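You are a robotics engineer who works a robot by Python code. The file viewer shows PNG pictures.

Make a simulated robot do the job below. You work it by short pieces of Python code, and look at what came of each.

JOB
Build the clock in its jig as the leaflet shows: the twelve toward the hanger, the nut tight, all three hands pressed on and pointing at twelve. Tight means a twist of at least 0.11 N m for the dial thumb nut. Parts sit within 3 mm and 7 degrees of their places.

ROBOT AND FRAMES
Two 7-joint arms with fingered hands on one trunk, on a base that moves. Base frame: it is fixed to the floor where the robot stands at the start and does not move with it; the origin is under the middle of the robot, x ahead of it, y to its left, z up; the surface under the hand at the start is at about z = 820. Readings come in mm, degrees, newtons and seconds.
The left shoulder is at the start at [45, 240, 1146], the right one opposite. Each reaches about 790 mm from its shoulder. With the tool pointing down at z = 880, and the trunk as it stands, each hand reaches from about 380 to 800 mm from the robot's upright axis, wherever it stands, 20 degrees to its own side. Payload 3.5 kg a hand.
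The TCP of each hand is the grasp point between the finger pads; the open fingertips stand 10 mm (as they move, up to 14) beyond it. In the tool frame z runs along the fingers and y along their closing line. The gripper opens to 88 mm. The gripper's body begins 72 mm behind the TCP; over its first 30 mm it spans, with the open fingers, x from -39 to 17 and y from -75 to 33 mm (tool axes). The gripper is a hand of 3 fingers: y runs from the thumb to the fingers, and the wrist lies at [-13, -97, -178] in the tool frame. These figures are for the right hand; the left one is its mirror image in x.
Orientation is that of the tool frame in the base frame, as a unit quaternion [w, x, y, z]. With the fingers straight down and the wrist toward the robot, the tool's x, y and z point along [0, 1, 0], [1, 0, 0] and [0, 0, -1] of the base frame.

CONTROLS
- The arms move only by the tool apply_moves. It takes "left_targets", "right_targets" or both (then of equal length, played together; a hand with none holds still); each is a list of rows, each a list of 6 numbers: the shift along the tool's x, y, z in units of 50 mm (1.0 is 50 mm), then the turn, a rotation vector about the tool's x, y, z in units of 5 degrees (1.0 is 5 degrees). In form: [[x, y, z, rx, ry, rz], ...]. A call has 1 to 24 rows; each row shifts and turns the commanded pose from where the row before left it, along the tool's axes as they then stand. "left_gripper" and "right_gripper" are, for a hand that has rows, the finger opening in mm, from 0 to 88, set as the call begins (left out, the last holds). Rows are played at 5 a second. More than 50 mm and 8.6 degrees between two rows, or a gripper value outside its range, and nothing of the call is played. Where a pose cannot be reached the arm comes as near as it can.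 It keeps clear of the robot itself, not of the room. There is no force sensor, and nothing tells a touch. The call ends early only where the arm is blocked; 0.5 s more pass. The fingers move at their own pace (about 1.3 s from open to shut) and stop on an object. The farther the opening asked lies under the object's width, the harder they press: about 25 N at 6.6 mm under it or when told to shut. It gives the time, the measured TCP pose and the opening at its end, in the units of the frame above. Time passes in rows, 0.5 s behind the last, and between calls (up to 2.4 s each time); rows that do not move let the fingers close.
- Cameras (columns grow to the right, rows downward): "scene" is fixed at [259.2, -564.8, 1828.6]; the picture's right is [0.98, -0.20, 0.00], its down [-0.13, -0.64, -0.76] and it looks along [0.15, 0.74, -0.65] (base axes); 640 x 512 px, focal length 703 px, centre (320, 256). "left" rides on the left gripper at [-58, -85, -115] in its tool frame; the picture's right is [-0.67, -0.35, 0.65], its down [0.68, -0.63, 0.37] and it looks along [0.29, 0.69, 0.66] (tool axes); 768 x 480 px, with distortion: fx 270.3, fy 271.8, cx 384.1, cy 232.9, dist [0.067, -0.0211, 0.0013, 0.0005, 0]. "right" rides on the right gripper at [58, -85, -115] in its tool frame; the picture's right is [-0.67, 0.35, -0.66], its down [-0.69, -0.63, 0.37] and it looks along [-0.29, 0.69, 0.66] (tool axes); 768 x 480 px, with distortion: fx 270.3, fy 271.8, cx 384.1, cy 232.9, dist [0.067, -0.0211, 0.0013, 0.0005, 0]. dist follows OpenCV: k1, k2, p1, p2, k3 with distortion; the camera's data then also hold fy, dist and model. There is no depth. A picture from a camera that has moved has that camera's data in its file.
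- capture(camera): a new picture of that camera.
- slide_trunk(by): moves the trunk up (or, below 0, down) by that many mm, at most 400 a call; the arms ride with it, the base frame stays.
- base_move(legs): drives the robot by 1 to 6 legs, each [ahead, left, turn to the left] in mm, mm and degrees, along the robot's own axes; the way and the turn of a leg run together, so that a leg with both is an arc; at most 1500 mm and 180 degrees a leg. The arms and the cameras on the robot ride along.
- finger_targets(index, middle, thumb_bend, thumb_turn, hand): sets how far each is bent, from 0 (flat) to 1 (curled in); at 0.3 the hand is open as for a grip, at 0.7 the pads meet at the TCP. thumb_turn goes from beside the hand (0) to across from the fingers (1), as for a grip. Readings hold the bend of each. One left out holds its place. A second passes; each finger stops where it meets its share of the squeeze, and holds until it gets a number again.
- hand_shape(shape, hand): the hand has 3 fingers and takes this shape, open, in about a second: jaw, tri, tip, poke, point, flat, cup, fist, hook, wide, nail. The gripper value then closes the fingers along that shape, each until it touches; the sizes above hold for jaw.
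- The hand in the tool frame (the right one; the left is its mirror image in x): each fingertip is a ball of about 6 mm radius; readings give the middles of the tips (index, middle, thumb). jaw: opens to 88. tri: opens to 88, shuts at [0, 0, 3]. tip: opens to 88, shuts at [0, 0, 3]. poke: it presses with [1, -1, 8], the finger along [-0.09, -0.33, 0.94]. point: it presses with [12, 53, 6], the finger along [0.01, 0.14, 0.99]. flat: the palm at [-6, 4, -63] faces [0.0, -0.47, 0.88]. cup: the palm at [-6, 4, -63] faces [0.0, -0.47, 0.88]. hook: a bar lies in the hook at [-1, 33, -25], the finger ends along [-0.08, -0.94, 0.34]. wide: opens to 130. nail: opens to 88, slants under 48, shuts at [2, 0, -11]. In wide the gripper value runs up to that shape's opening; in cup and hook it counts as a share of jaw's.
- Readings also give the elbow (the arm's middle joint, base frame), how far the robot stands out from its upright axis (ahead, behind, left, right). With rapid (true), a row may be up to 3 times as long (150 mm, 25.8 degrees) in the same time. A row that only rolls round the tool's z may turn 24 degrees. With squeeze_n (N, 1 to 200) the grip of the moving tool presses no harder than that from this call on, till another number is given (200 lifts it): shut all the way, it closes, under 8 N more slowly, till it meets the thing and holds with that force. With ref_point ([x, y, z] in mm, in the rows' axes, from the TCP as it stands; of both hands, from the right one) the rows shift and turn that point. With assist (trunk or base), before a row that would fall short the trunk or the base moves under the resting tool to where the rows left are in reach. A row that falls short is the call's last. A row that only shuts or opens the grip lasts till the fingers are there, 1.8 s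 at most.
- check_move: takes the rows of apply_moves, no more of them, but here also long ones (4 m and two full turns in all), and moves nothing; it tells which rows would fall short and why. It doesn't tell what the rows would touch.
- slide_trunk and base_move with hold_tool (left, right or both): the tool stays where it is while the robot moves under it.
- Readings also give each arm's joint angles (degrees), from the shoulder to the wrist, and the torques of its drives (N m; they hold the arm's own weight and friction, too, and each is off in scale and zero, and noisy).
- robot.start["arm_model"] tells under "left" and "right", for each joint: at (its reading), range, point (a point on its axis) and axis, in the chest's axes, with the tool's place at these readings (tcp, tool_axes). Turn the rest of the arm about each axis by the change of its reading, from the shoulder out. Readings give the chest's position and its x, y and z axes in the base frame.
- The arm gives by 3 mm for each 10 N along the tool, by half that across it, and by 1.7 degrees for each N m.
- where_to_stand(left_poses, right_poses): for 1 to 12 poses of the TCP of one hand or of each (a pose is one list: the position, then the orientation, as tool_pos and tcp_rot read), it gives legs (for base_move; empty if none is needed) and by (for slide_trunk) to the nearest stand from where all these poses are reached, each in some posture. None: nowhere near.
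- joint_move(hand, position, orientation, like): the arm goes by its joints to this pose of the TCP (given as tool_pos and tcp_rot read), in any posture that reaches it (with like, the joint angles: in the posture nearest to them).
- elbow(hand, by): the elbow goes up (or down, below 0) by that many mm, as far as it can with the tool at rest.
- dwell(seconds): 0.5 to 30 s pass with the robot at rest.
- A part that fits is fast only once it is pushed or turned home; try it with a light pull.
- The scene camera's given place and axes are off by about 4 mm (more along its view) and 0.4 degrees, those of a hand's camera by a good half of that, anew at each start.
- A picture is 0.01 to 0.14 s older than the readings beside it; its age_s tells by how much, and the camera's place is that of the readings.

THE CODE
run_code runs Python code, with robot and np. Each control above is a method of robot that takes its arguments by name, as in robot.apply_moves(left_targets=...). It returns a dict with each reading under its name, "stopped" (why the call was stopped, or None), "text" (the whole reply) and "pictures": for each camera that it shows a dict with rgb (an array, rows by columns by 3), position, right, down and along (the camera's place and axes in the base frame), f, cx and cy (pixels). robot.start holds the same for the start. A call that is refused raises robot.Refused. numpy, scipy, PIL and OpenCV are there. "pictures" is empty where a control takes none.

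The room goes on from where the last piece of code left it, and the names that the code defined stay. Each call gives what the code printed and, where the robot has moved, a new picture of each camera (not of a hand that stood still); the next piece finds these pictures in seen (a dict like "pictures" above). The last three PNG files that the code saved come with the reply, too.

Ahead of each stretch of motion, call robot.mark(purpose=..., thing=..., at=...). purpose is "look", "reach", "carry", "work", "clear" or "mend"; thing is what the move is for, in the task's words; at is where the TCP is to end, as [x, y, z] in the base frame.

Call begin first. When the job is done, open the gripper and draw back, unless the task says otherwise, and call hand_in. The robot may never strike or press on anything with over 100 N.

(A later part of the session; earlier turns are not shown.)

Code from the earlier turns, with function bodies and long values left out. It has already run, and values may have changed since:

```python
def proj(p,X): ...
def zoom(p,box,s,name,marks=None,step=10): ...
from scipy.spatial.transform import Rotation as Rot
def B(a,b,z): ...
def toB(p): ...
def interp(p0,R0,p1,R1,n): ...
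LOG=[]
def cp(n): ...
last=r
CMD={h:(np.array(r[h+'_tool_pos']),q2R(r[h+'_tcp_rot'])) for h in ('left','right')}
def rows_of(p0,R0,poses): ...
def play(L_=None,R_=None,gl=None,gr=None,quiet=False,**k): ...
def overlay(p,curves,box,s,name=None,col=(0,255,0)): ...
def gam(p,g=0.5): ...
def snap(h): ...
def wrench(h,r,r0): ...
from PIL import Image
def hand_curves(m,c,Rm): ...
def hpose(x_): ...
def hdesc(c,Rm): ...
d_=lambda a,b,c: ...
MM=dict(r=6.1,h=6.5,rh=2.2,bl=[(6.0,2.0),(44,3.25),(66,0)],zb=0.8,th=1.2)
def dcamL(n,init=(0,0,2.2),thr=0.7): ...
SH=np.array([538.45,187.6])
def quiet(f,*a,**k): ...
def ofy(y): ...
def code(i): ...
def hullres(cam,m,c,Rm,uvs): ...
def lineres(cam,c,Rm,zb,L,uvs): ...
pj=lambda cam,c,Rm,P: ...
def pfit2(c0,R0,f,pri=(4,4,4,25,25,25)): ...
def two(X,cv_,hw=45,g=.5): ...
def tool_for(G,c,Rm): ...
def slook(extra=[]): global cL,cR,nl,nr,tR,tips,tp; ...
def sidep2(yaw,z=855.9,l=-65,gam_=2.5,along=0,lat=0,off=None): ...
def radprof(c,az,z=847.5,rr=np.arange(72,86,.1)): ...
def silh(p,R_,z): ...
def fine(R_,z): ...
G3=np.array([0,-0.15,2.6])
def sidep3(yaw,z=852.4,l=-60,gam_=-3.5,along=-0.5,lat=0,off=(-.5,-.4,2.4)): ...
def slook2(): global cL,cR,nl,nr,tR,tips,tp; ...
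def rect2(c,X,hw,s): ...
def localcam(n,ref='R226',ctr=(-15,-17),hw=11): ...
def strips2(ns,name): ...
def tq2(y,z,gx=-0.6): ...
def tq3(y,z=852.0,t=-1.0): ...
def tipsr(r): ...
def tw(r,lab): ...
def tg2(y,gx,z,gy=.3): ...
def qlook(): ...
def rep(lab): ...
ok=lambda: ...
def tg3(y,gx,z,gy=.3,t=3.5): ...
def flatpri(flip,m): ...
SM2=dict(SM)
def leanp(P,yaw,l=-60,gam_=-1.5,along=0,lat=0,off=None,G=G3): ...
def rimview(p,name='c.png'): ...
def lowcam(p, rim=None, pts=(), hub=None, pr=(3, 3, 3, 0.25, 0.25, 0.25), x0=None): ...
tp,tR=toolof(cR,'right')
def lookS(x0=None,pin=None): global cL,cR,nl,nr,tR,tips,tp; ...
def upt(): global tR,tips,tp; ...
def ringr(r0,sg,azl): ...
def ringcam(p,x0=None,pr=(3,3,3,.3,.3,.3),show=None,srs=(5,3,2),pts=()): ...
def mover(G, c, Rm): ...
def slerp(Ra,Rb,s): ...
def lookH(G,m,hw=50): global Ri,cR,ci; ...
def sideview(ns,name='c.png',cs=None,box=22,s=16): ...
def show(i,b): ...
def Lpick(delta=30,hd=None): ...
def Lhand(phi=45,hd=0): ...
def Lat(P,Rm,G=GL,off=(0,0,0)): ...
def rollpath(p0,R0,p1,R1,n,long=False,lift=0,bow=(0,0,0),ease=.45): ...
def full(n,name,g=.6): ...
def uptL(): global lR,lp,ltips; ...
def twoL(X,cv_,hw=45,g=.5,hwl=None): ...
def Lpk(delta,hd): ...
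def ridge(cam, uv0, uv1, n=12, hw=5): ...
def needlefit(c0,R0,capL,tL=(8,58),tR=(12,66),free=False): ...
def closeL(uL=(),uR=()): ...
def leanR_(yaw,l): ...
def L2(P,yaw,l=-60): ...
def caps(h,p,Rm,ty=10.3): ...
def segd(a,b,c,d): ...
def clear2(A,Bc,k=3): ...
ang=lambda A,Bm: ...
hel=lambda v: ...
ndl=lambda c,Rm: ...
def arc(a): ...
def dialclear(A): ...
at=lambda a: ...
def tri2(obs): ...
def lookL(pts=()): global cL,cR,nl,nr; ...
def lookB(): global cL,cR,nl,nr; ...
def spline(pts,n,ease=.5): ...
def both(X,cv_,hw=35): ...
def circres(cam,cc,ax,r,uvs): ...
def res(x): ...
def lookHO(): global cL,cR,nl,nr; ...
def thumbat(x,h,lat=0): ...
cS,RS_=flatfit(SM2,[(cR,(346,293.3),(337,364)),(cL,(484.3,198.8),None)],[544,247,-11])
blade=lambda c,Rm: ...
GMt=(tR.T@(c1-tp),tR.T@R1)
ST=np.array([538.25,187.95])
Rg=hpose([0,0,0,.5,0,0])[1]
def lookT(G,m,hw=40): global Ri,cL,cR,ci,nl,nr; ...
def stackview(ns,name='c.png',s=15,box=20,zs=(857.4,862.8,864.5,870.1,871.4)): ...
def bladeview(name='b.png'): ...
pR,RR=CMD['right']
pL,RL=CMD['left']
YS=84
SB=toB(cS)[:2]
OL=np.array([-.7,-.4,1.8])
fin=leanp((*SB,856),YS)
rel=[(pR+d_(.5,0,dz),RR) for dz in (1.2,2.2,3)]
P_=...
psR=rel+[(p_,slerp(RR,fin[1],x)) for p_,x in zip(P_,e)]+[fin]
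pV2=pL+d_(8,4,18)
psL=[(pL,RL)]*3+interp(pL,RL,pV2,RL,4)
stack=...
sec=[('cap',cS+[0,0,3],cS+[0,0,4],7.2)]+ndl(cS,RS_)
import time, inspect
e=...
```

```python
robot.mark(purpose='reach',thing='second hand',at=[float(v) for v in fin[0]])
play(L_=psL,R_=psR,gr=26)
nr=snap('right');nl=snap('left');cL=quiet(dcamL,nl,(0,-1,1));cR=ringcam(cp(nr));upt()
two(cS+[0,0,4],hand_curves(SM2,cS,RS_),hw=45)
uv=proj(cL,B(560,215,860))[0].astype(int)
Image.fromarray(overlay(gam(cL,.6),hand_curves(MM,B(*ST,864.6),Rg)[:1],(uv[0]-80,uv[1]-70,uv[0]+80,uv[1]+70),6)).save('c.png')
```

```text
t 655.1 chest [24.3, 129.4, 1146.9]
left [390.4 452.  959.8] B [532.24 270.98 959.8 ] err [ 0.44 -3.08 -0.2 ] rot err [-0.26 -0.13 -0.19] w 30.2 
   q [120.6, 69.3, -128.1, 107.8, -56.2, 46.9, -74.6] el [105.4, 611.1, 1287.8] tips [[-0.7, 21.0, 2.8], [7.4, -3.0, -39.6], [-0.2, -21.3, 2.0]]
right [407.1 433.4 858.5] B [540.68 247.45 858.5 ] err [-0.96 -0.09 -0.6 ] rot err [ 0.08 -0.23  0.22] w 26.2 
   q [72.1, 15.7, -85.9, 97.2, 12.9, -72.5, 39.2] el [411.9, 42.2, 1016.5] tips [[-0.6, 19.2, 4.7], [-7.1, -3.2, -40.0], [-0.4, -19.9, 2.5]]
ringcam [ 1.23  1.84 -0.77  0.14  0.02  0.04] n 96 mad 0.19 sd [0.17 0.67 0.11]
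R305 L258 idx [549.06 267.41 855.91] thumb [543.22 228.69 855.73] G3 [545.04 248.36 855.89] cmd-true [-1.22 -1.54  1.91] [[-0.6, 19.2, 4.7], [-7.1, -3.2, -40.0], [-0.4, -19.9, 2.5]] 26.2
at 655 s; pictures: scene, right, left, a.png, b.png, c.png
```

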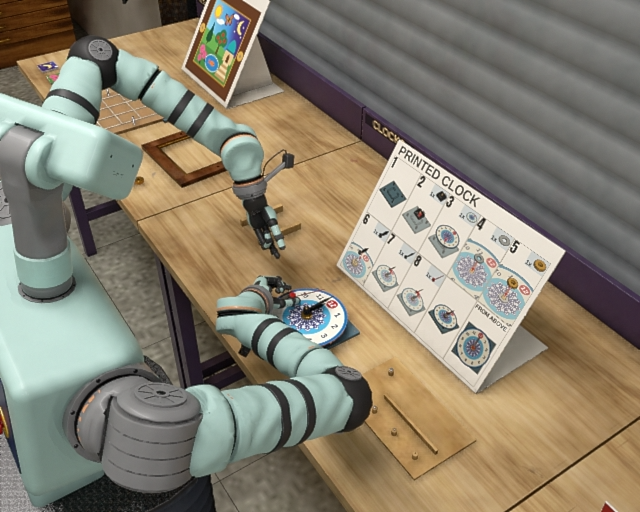

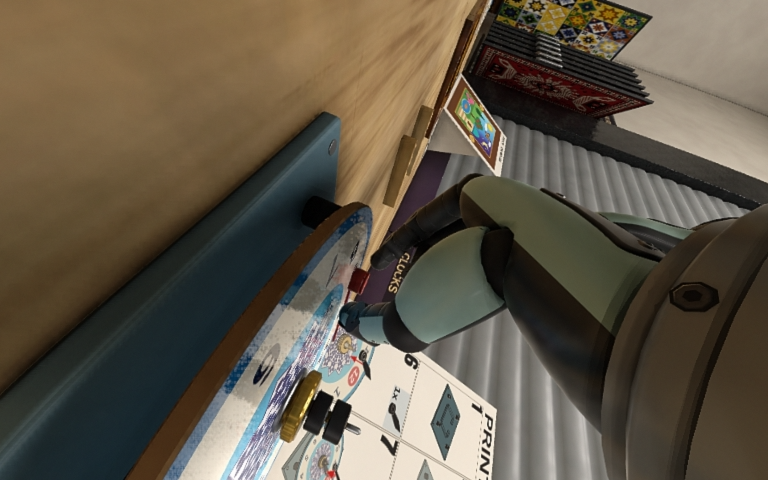

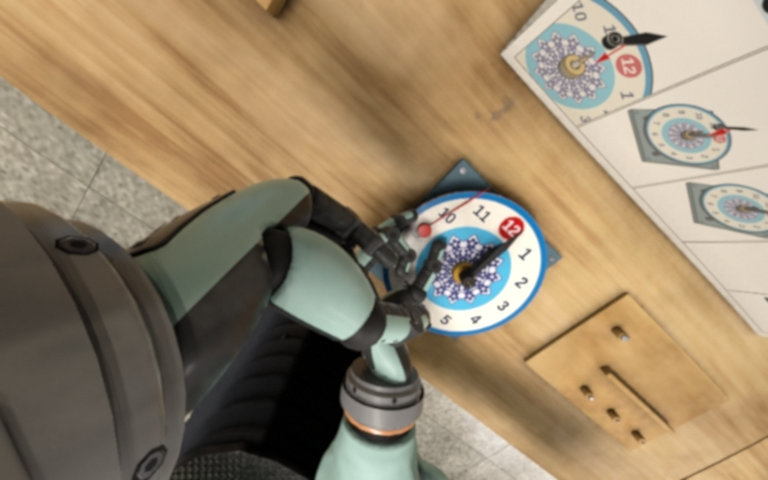

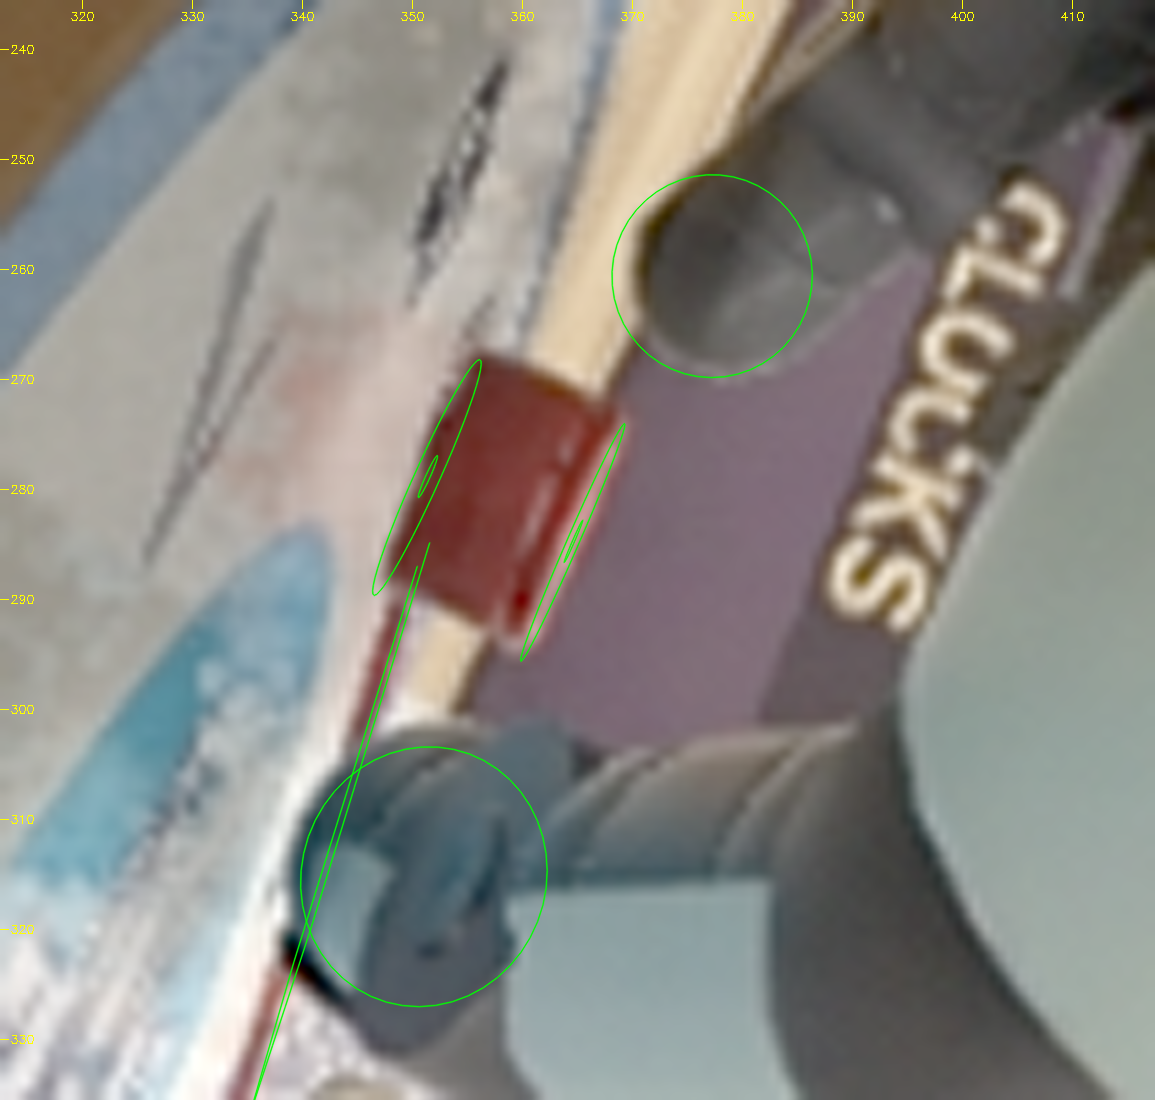

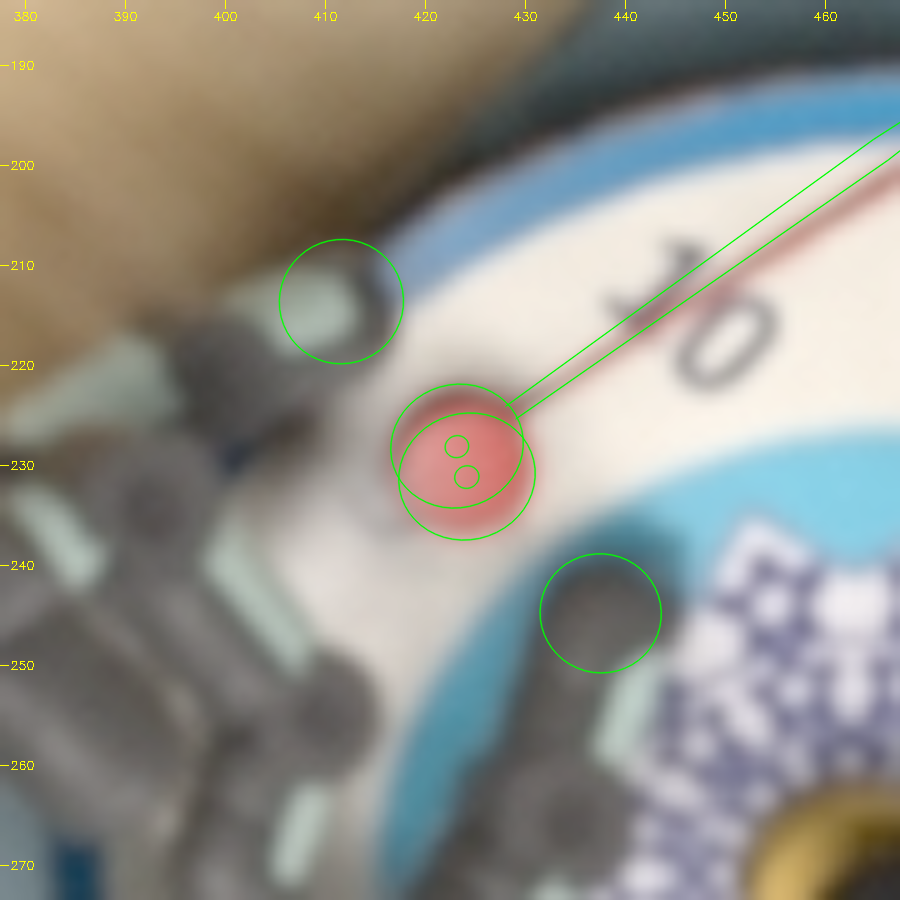

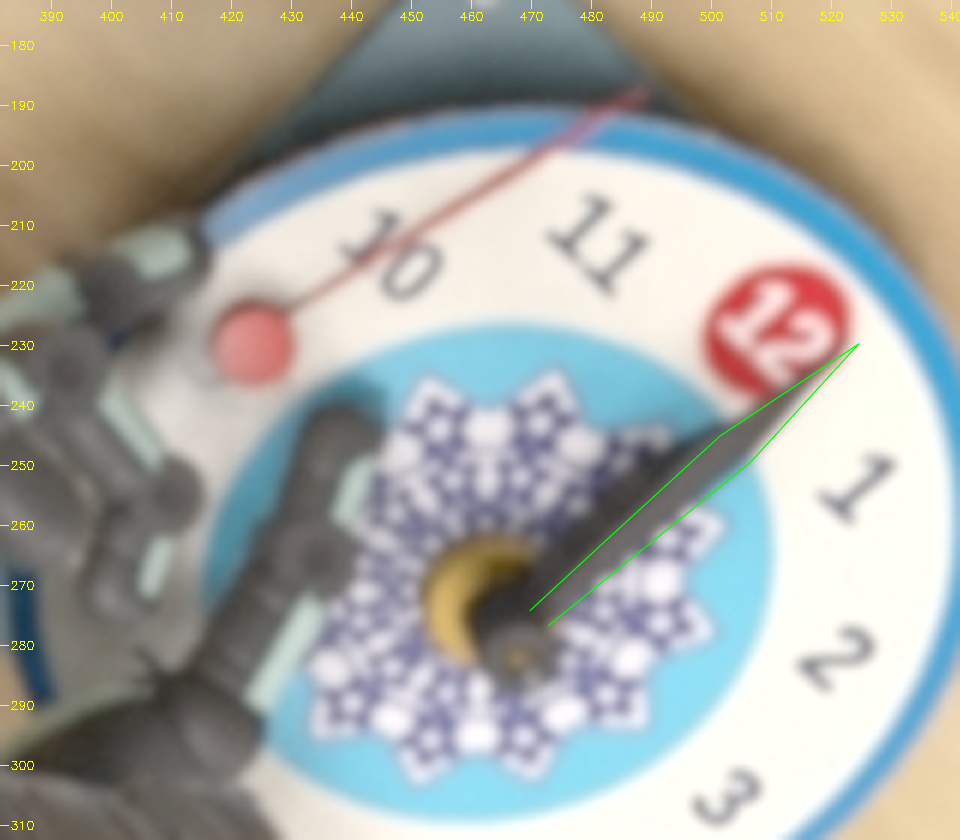

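```python
nH,nHL=nr,nl
Image.fromarray(zoom(gam(cL,.8),(400,200,450,255),18,None)).save('a.png')
Image.fromarray(zoom(gam(cR,.45),(270,360,380,450),10,None)).save('b.png')
stackview([nr],box=30,s=14)
print(proj(cR,B(*ST,878)),proj(cL,B(*ST,878)),toB(cR['position']),toB(cL['position']))
print([ (k,type(v)) for k,v in LOG[-1].items()][:8] if isinstance(LOG[-1],dict) else type(LOG[-1]))
for r in LOG[-14:]:
    print(r['t'],r['right_fingertips'],r['right_gripper_width'])
```

```text
[[360.64 434.46]] [[470.3  287.33]] [410.63 179.1  862.66] [ 590.16  330.52 1087.04]
[('stopped', <class 'NoneType'>), ('text', <class 'str'>), ('t', <class 'float'>), ('left_tool_pos', <class 'list'>), ('left_tcp_rot', <class 'list'>), ('left_gripper_width', <class 'float'>), ('left_shape', <class 'str'>), ('left_bend', <class 'list'>)]
630.6 [[-0.1, 18.3, 3.2], [-7.1, -4.1, -40.1], [-0.3, -18.2, 2.1]] 25.8
633.3 [[0.7, 3.7, 3.6], [-8.6, -3.2, -43.9], [-0.5, -4.9, 2.0]] 0.1
635.6 [[-0.1, 19.5, 3.3], [-7.5, -2.8, -40.2], [-0.1, -20.3, 2.3]] 23.7
637.5 [[-0.1, 19.5, 3.3], [-7.5, -2.8, -40.2], [-0.1, -20.3, 2.3]] 23.7
640.2 [[-0.1, 19.5, 3.3], [-7.5, -2.8, -40.2], [-0.1, -20.3, 2.3]] 23.8
641.9 [[1.0, 7.3, 3.7], [-8.3, -3.8, -43.9], [-1.5, -10.9, 2.1]] 3.5
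643.0 [[1.3, 7.0, 3.1], [-7.7, -2.5, -45.3], [0.3, -11.4, 3.0]] 4.7
645.7 [[1.3, 7.0, 3.1], [-7.7, -2.5, -45.3], [-0.4, -10.4, 3.1]] 4.5
646.7 [[1.3, 7.0, 3.1], [-7.7, -2.5, -45.3], [-0.4, -10.4, 3.1]] 4.5
647.8 [[1.3, 7.0, 3.1], [-7.7, -2.5, -45.3], [-0.4, -10.4, 3.1]] 4.5
649.1 [[1.3, 7.0, 3.1], [-7.7, -2.5, -45.3], [-1.1, -10.1, 3.0]] 4.4
650.5 [[1.3, 7.0, 3.1], [-7.7, -2.5, -45.3], [-1.1, -10.1, 3.0]] 4.4
651.6 [[1.6, 6.1, 2.5], [-6.7, -1.8, -48.6], [-1.7, -8.7, 2.0]] 4.8
655.1 [[-0.6, 19.2, 4.7], [-7.1, -3.2, -40.0], [-0.4, -19.9, 2.5]] 26.2
at 655 s; pictures: a.png, b.png, c.png
```

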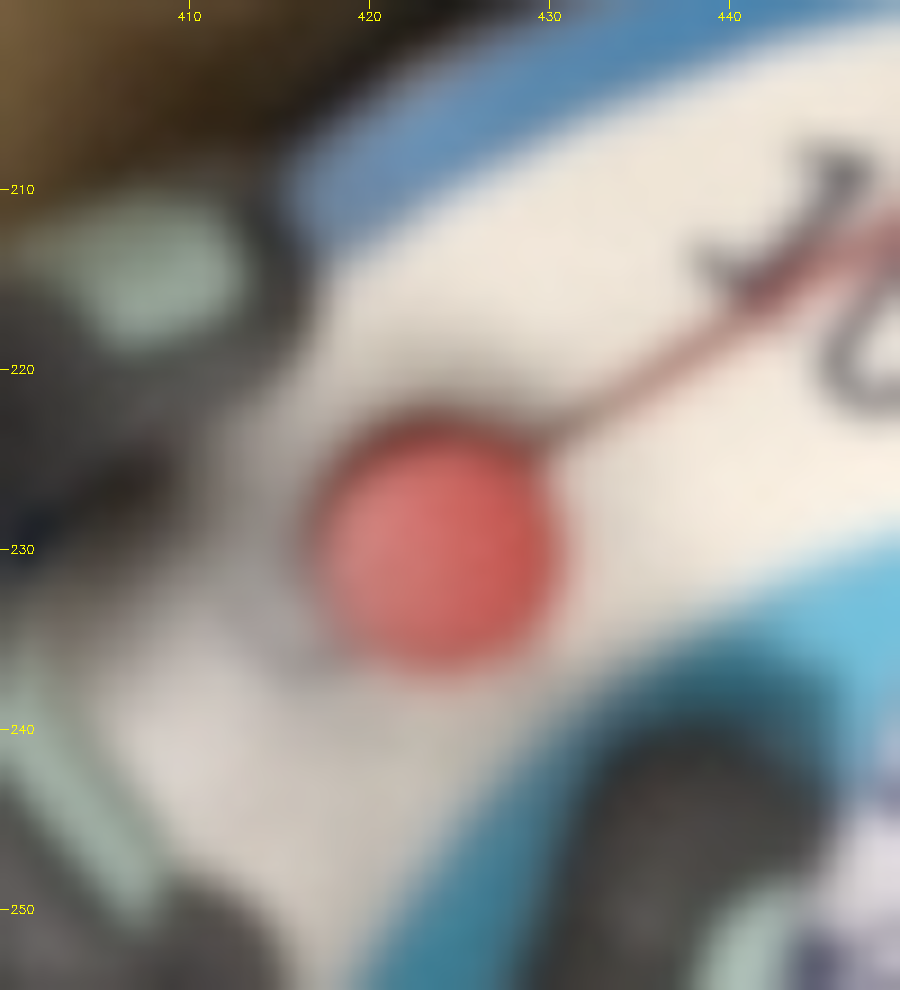

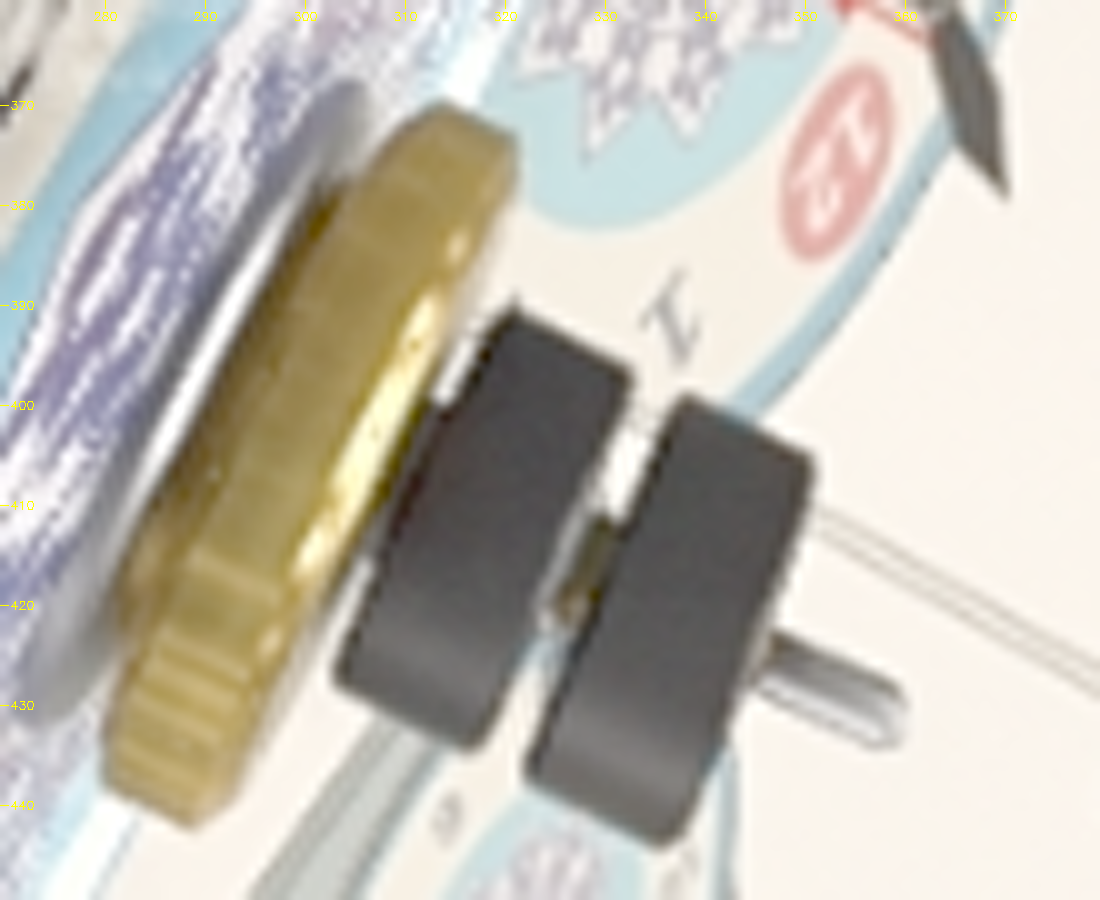

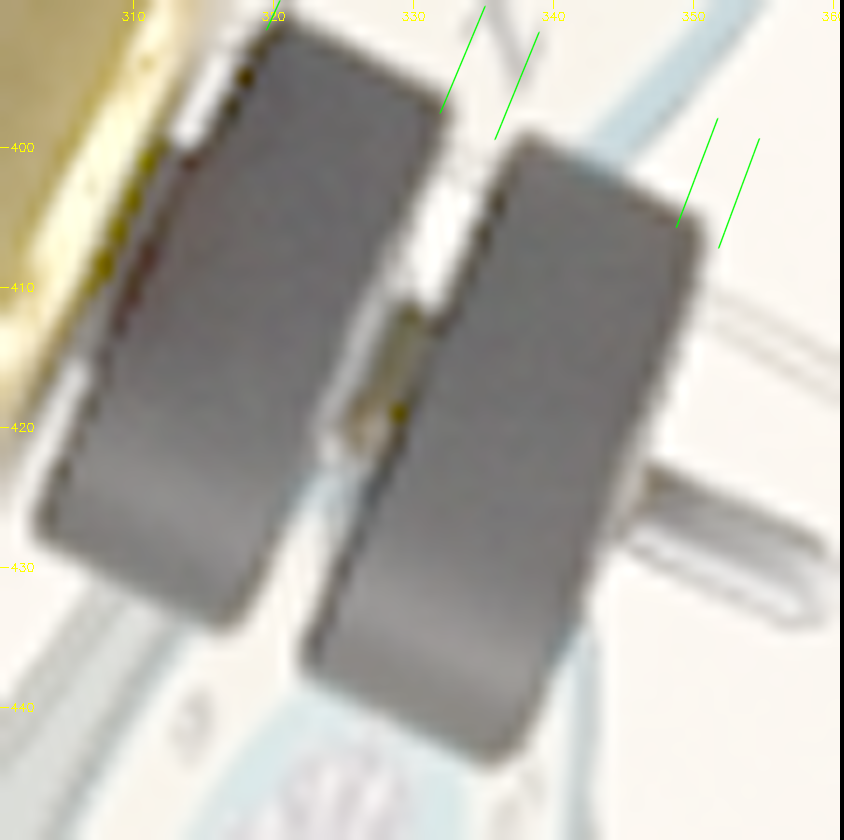

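```python
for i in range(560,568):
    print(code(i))
print('GMt',GMt[0],np.degrees(Rot.from_matrix(GMt[1]).as_rotvec()), 'MM r,h',MM['r'],MM['h'])
cR=ringcam(cp(nr),pts=[(B(*ST,878),np.array([359.2,431.4]))]);upt()
def f(c,Rm):
    return np.r_[hullres(cL,SM2,c,Rm,[(416.8,229),(431,230.5),(423.3,221.8),(424.3,237.4)])/.4,lineres(cL,c,Rm,.9,68.5,[(436,221.5),(450,211.6),(470,199.2),(488,187.2)])/.4,(c[2]-847.5)/.05,Rm[:2,2]/.005,
      hullres(cR,SM2,c,Rm,[(361,269.3),(353,290.7)])/.5]
cS,RS_=pfit2(cS,RS_,f)
two(cS+[0,0,4],hand_curves(SM2,cS,RS_),hw=35)
```

```text
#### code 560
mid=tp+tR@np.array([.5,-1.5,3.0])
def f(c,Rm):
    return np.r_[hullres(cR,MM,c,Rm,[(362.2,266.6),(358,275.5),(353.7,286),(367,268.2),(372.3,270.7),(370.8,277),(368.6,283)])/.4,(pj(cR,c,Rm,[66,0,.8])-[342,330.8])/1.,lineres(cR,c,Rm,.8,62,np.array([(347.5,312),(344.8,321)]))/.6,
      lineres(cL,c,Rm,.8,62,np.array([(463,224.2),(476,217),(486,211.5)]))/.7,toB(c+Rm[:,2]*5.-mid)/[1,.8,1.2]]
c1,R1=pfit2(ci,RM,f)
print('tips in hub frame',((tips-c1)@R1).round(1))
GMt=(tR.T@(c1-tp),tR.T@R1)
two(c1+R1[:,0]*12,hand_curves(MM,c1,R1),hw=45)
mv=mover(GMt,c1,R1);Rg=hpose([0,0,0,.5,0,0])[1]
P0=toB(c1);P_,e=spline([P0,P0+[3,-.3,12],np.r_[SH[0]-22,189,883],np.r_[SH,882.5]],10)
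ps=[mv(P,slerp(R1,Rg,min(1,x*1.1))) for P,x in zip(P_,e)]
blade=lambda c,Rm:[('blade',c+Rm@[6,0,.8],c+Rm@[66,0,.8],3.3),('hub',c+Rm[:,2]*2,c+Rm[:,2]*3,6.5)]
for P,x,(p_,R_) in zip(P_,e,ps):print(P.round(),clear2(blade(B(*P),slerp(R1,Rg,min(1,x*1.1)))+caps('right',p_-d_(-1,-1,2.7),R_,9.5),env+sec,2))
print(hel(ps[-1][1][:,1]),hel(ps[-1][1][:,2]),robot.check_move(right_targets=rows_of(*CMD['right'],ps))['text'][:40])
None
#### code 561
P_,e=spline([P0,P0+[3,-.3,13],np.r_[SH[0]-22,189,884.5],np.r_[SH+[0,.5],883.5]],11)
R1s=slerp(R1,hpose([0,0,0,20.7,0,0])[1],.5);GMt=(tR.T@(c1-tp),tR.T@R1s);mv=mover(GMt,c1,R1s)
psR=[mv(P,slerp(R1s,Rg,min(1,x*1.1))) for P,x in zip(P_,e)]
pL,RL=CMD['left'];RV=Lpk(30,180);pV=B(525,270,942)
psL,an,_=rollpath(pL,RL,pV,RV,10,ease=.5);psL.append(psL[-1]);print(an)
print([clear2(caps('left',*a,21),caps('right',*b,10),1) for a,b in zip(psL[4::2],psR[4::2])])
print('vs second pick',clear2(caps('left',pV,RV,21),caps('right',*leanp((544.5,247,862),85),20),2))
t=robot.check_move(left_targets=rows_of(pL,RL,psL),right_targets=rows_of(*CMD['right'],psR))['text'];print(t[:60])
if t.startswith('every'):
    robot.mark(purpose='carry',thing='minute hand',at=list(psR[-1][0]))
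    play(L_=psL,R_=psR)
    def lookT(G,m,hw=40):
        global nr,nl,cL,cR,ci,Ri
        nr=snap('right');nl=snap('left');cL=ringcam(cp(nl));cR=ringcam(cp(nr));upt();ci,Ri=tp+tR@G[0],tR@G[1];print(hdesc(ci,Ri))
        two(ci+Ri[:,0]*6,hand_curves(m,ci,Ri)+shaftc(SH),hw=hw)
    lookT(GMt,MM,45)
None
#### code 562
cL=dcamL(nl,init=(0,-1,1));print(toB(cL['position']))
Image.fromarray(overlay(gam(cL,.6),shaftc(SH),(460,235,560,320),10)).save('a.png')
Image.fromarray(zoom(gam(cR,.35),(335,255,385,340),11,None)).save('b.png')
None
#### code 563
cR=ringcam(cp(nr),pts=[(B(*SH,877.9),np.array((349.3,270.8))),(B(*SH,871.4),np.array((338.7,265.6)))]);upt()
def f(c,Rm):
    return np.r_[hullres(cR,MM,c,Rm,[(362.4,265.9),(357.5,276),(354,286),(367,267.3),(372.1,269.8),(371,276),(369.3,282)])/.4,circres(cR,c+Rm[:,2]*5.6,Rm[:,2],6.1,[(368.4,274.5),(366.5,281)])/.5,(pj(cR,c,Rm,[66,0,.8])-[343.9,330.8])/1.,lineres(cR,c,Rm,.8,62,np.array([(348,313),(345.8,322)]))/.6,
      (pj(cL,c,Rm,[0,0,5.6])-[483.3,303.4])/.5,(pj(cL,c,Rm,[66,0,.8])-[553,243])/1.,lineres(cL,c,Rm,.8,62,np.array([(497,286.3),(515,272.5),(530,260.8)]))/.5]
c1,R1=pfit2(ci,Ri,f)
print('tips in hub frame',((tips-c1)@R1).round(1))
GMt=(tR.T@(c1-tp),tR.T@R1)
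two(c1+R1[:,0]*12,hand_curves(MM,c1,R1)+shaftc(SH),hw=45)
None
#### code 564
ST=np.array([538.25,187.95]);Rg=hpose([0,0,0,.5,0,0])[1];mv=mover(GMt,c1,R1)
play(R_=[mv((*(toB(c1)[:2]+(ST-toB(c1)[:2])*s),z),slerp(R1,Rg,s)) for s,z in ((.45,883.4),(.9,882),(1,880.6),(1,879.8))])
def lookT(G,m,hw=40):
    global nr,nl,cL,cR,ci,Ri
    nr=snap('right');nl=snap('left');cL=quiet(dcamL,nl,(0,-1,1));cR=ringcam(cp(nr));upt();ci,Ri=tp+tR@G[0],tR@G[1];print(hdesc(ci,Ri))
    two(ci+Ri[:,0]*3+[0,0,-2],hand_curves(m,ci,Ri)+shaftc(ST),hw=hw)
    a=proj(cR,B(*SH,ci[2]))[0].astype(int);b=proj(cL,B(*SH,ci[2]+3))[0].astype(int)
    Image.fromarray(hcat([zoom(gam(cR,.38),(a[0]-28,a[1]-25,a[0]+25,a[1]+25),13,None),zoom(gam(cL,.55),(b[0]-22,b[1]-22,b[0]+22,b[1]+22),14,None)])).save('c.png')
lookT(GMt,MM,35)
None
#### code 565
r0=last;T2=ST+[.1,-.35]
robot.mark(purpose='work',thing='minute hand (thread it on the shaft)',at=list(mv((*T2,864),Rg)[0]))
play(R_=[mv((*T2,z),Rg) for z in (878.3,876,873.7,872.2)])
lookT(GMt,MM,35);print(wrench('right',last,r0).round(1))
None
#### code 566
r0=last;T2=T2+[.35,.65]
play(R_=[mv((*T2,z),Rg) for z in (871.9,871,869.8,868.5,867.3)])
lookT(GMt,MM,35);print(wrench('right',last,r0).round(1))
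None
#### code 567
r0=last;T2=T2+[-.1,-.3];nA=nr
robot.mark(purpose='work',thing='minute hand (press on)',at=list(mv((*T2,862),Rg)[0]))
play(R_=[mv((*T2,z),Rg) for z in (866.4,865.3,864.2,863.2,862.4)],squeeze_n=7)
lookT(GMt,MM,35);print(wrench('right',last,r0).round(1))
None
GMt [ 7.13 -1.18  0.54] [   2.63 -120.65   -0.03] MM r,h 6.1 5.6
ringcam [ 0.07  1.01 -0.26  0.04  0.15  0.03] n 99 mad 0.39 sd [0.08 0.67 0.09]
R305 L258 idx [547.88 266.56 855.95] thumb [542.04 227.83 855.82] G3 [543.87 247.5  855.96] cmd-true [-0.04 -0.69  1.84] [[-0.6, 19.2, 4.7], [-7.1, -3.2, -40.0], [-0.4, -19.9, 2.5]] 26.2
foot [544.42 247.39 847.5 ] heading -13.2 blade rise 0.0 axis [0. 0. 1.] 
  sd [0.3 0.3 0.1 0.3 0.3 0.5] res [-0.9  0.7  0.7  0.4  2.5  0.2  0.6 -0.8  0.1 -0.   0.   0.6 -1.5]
at 655 s; pictures: a.png, b.png
```

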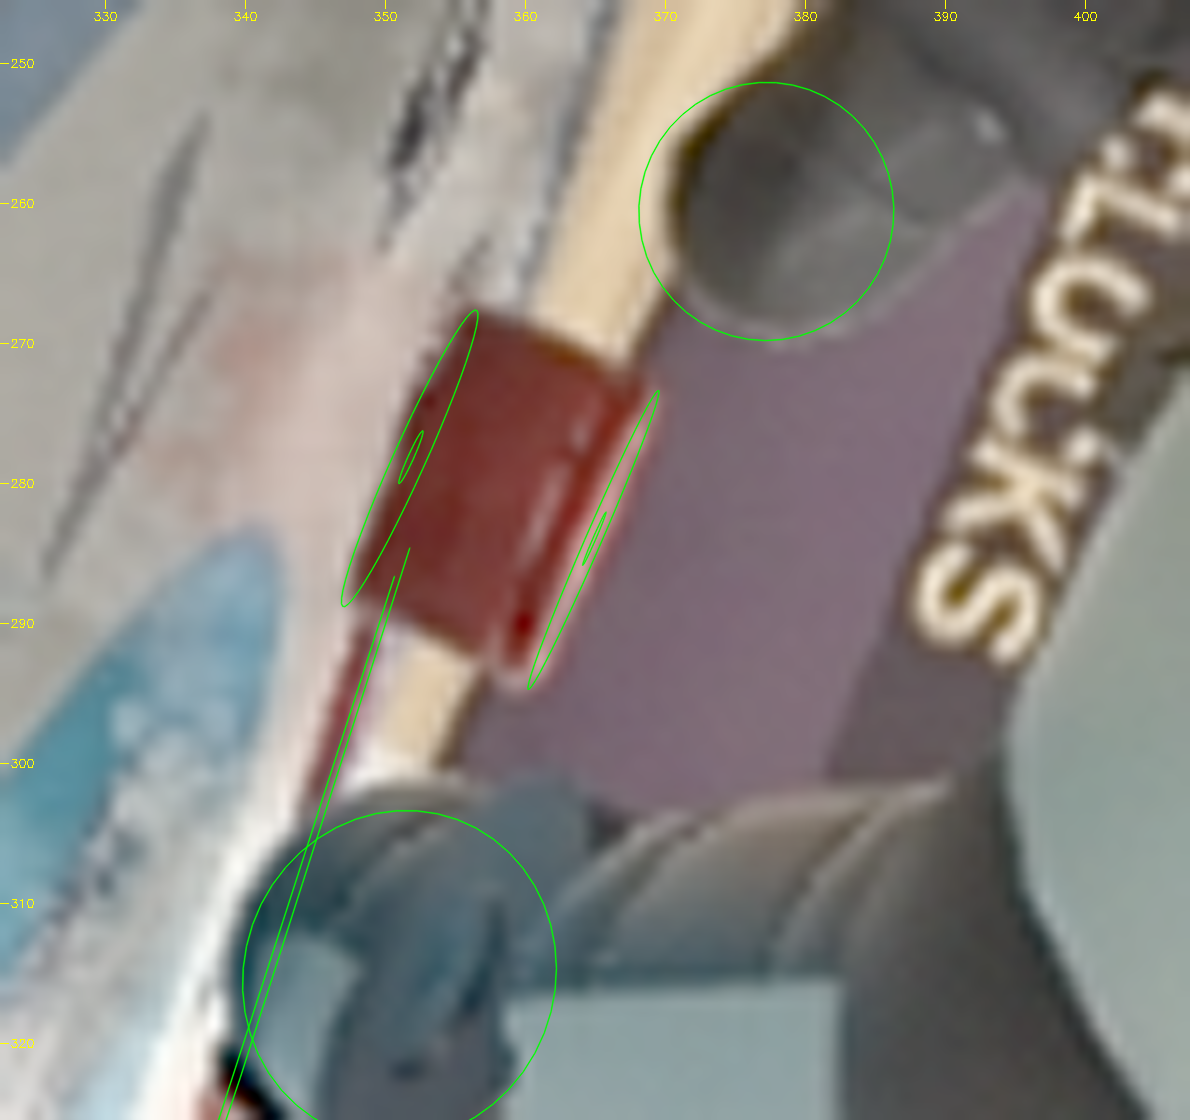

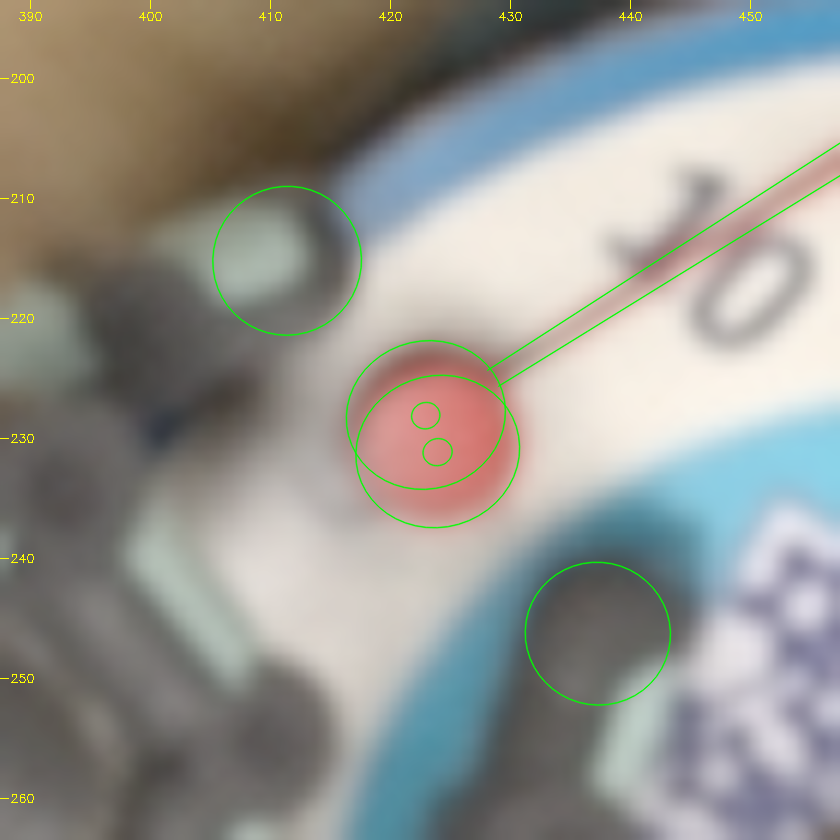

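```python
pc,Rc=CMD['right'];OL=toB(pc+Rc@G3-tp-tR@G3);print(OL)
for ys in (80,84):
    g=leanp((544.8,247.3,853.3),ys);yf=ys+13.7
    ps=[g,leanp((544.8,247.3,880),ys),leanp((540,215,892),ys+7),leanp((*ST,892),yf),leanp((*ST,874),yf)]
    print(ys,robot.check_move(right_targets=rows_of(pc,Rc,ps))['text'][:300])
print(LOG[-2]['right_joint angles'],last['right_joint angles'],[j['range'] for j in robot.start['arm_model']['right']['joints']] if 'joints' in robot.start['arm_model']['right'] else robot.start['arm_model']['right'].keys())
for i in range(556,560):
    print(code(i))
```

```text
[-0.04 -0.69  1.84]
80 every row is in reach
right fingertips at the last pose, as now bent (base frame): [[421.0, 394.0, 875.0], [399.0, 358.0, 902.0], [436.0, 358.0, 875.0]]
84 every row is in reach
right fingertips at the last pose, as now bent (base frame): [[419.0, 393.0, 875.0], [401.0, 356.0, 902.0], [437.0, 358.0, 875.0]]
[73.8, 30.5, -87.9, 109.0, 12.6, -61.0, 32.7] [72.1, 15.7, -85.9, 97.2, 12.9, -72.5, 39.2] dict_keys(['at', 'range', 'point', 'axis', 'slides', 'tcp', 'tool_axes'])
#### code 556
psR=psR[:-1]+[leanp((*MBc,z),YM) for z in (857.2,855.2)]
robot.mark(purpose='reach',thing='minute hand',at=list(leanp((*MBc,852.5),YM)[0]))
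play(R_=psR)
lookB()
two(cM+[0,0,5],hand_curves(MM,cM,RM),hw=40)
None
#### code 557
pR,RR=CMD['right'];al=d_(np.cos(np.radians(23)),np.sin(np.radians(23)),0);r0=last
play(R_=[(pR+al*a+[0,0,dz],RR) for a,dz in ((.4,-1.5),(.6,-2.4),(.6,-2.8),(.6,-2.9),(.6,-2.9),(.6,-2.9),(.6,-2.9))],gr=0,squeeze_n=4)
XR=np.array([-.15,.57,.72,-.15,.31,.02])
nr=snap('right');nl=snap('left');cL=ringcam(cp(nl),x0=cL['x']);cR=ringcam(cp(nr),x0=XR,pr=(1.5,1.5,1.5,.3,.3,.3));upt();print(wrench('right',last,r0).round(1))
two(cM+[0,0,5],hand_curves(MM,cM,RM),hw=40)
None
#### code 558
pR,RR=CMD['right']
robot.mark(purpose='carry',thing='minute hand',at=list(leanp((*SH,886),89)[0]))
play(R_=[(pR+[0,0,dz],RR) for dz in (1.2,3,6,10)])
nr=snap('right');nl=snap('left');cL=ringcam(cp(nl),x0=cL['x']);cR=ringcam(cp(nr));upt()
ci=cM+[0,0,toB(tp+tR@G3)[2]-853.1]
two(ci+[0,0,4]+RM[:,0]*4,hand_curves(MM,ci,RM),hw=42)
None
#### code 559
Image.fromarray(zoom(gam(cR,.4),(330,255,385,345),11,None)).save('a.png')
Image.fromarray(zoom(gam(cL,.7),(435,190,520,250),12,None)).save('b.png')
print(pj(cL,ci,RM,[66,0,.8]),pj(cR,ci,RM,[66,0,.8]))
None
at 655 s; pictures: scene
```

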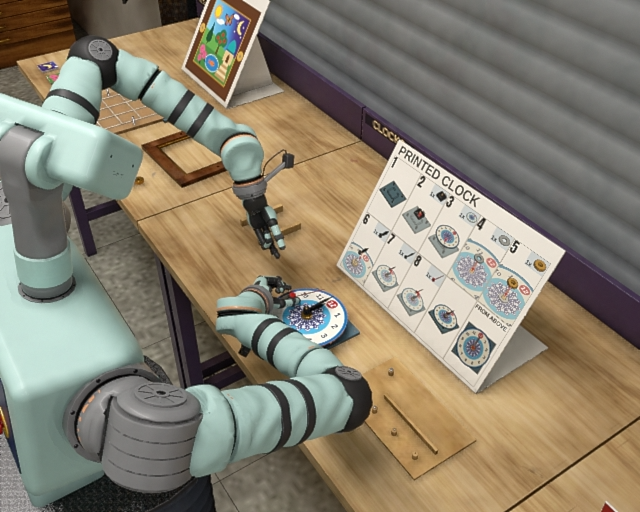

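```python
pR,RR=CMD['right'];r0=last
play(R_=[(pR+d_(*v),RR) for v in ((.6,-.1,-1.6),(.9,-.2,-2.6))],quiet=True)
pR,RR=CMD['right']
play(R_=[(pR,RR)]*6,gr=0,squeeze_n=4)
nr=snap('right');nl=snap('left');cL=quiet(dcamL,nl,(0,-1,1));cR=ringcam(cp(nr),x0=cR['x'],pr=(1.5,1.5,1.5,.3,.3,.3));upt();print(wrench('right',last,r0).round(1))
two(cS+[0,0,4],hand_curves(SM2,cS,RS_),hw=40)
Image.fromarray(overlay(gam(cL,.6),hand_curves(SM2,cS,RS_)[:1],(395,170,505,260),8)).save('c.png')
```

```text
t 657.8 chest [24.3, 129.3, 1146.9]
right [408.7 432.4 855.9] B [541.78 245.92 855.9 ] err [-0.27 -1.24 -0.6 ] rot err [ 0.07 -0.13  0.23] w 6.8 
   q [71.9, 15.7, -86.0, 96.9, 12.5, -72.1, 39.3] el [413.0, 38.6, 1018.2] tips [[0.9, 7.7, 4.0], [-7.1, -3.4, -46.7], [0.1, -13.2, 2.4]]
ringcam [ 1.9   2.56 -1.44  0.23  0.05  0.12] n 87 mad 0.21 sd [0.37 0.77 0.16]
R306 L259 idx [547.34 256.12 852.59] thumb [544.29 235.39 853.47] G3 [545.8  248.35 853.84] cmd-true [-1.07 -1.73  1.36] [[0.9, 7.7, 4.0], [-7.1, -3.4, -46.7], [0.1, -13.2, 2.4]] 6.8
[ 0.3  0.2 -0. ]
at 658 s; pictures: scene, right, a.png, b.png, c.png
```

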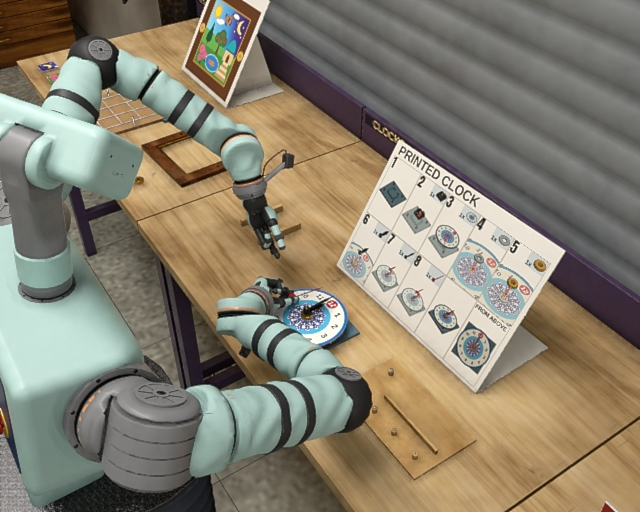

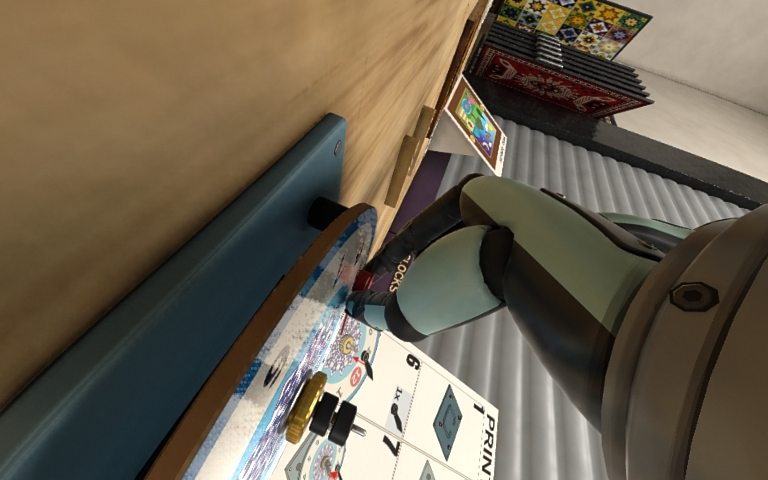

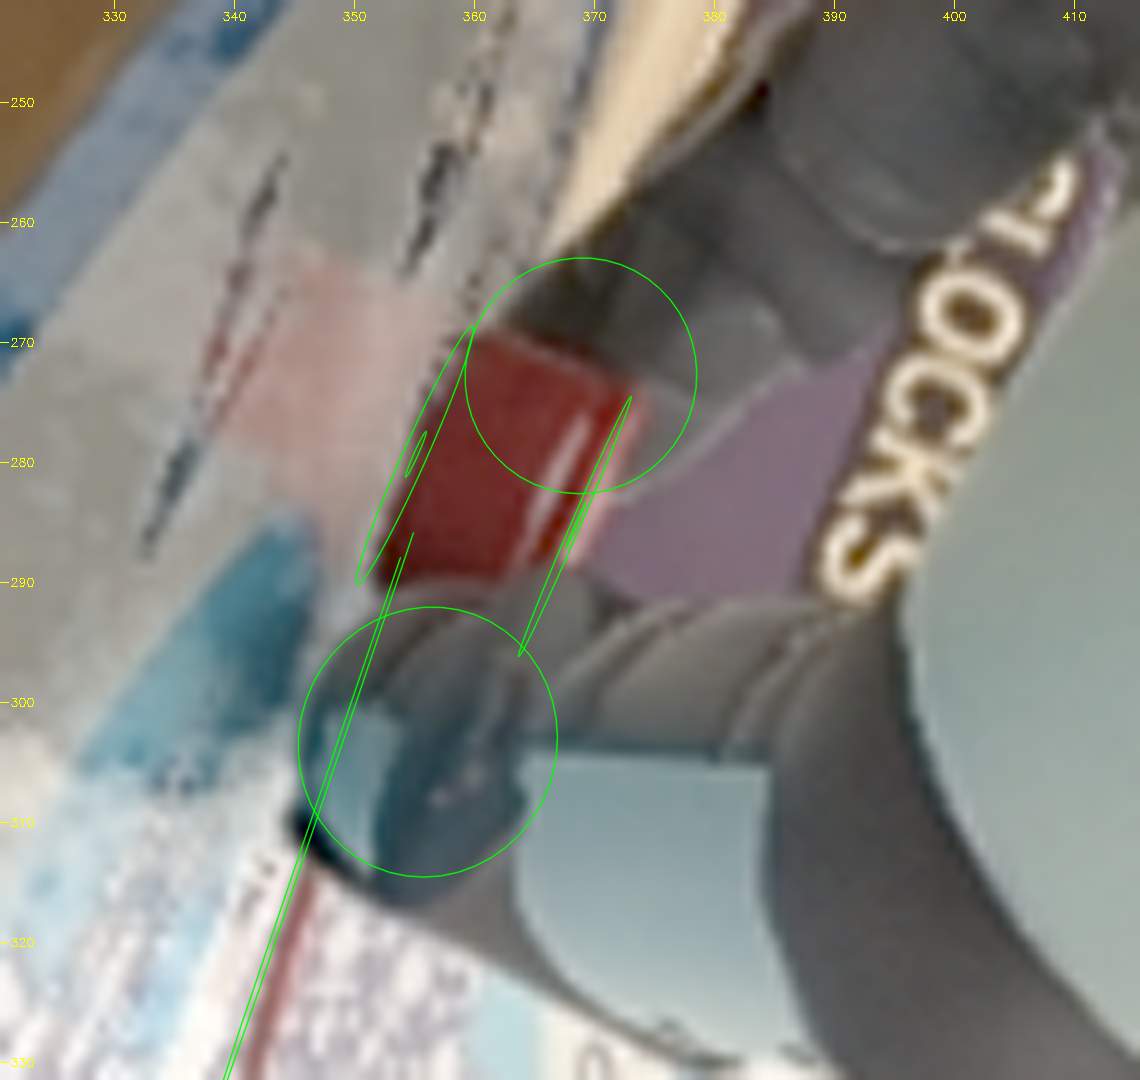

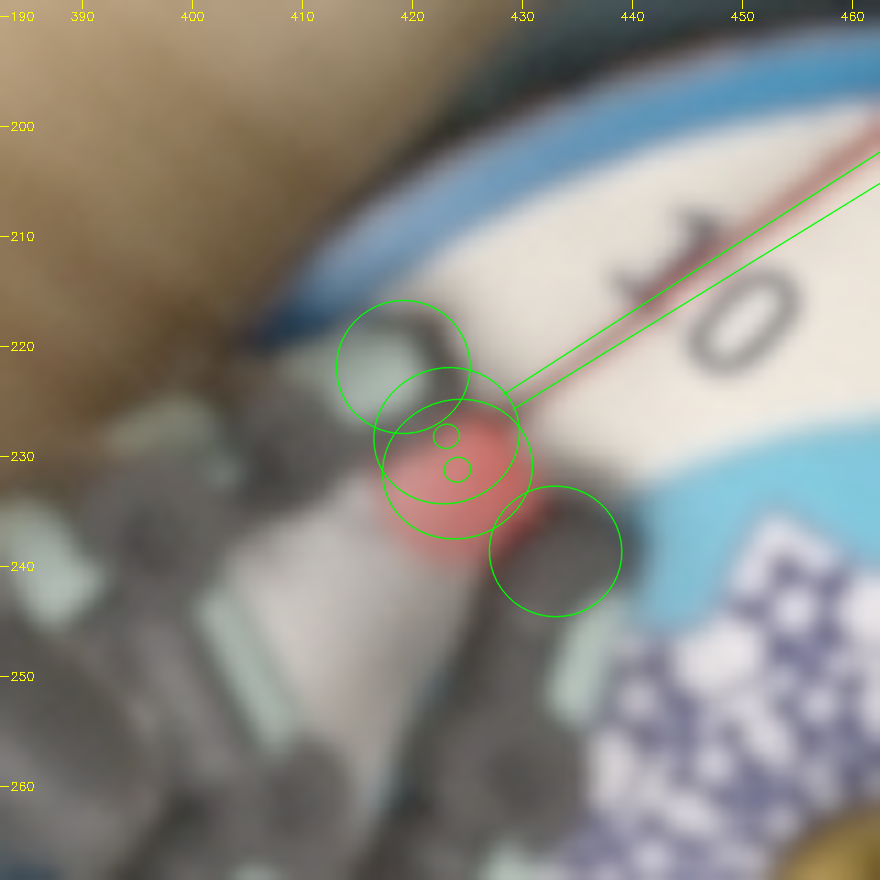

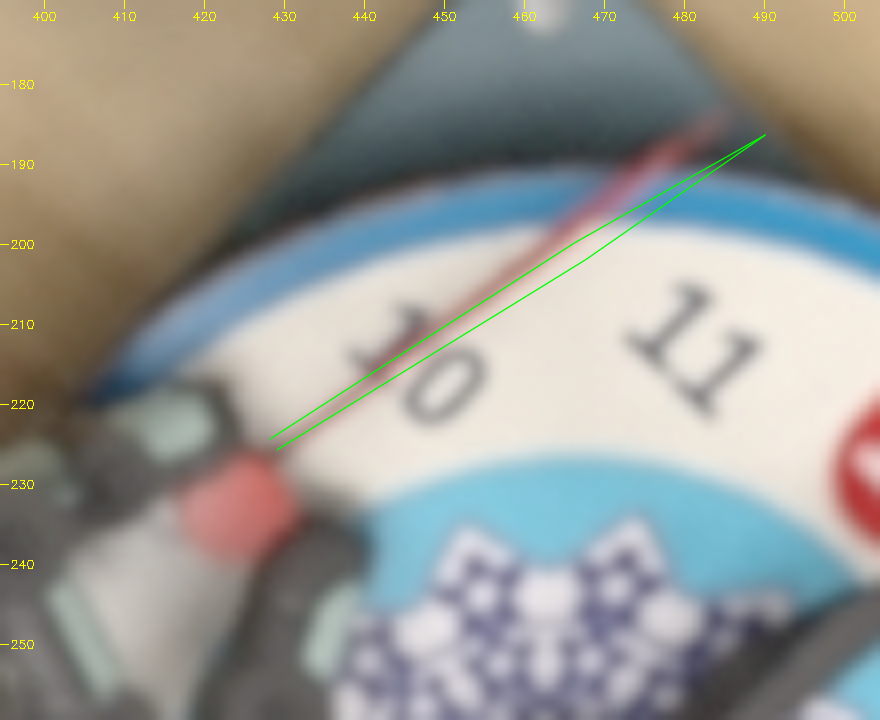

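```python
pR,RR=CMD['right']
robot.mark(purpose='carry',thing='second hand',at=[float(v) for v in leanp((*ST,890),92)[0]])
play(R_=[(pR+[0,0,dz],RR) for dz in (1.2,3,6,10,14)])
nr=snap('right');nl=snap('left');cL=quiet(dcamL,nl,(0,-1,1));cR=ringcam(cp(nr));upt()
ci=B(543.3,245.3,847.5+toB(tp+tR@G3)[2]-853.6);Ri=hpose([0,0,0,-7,0,0])[1]
two(ci+[0,0,4]+Ri[:,0]*4,hand_curves(SM2,ci,Ri),hw=42)
Image.fromarray(overlay(gam(cL,.6),hand_curves(SM2,ci,Ri)[:1],(395,170,505,260),8)).save('c.png')
```

```text
t 659.2 chest [24.3, 129.3, 1146.9]
right [408.3 431.9 869.5] B [541.22 245.61 869.5 ] err [-0.67 -1.74 -1.  ] rot err [ 0.07 -0.13  0.23] w 6.7 
   q [72.8, 16.4, -84.7, 98.7, 14.7, -73.5, 38.3] el [417.7, 43.7, 1022.3] tips [[0.9, 7.7, 4.0], [-7.1, -3.4, -46.7], [-0.1, -13.4, 3.5]]
ringcam [ 1.92  1.45 -1.92  0.07 -0.09  0.03] n 122 mad 0.20 sd [0.2  0.67 0.17]
R307 L260 idx [546.74 254.89 866.16] thumb [544.71 233.86 866.68] G3 [545.19 247.11 867.41] cmd-true [-0.46 -0.5   1.79] [[0.9, 7.7, 4.0], [-7.1, -3.4, -46.7], [-0.1, -13.4, 3.5]] 6.7
at 659 s; pictures: scene, right, a.png, b.png, c.png
```

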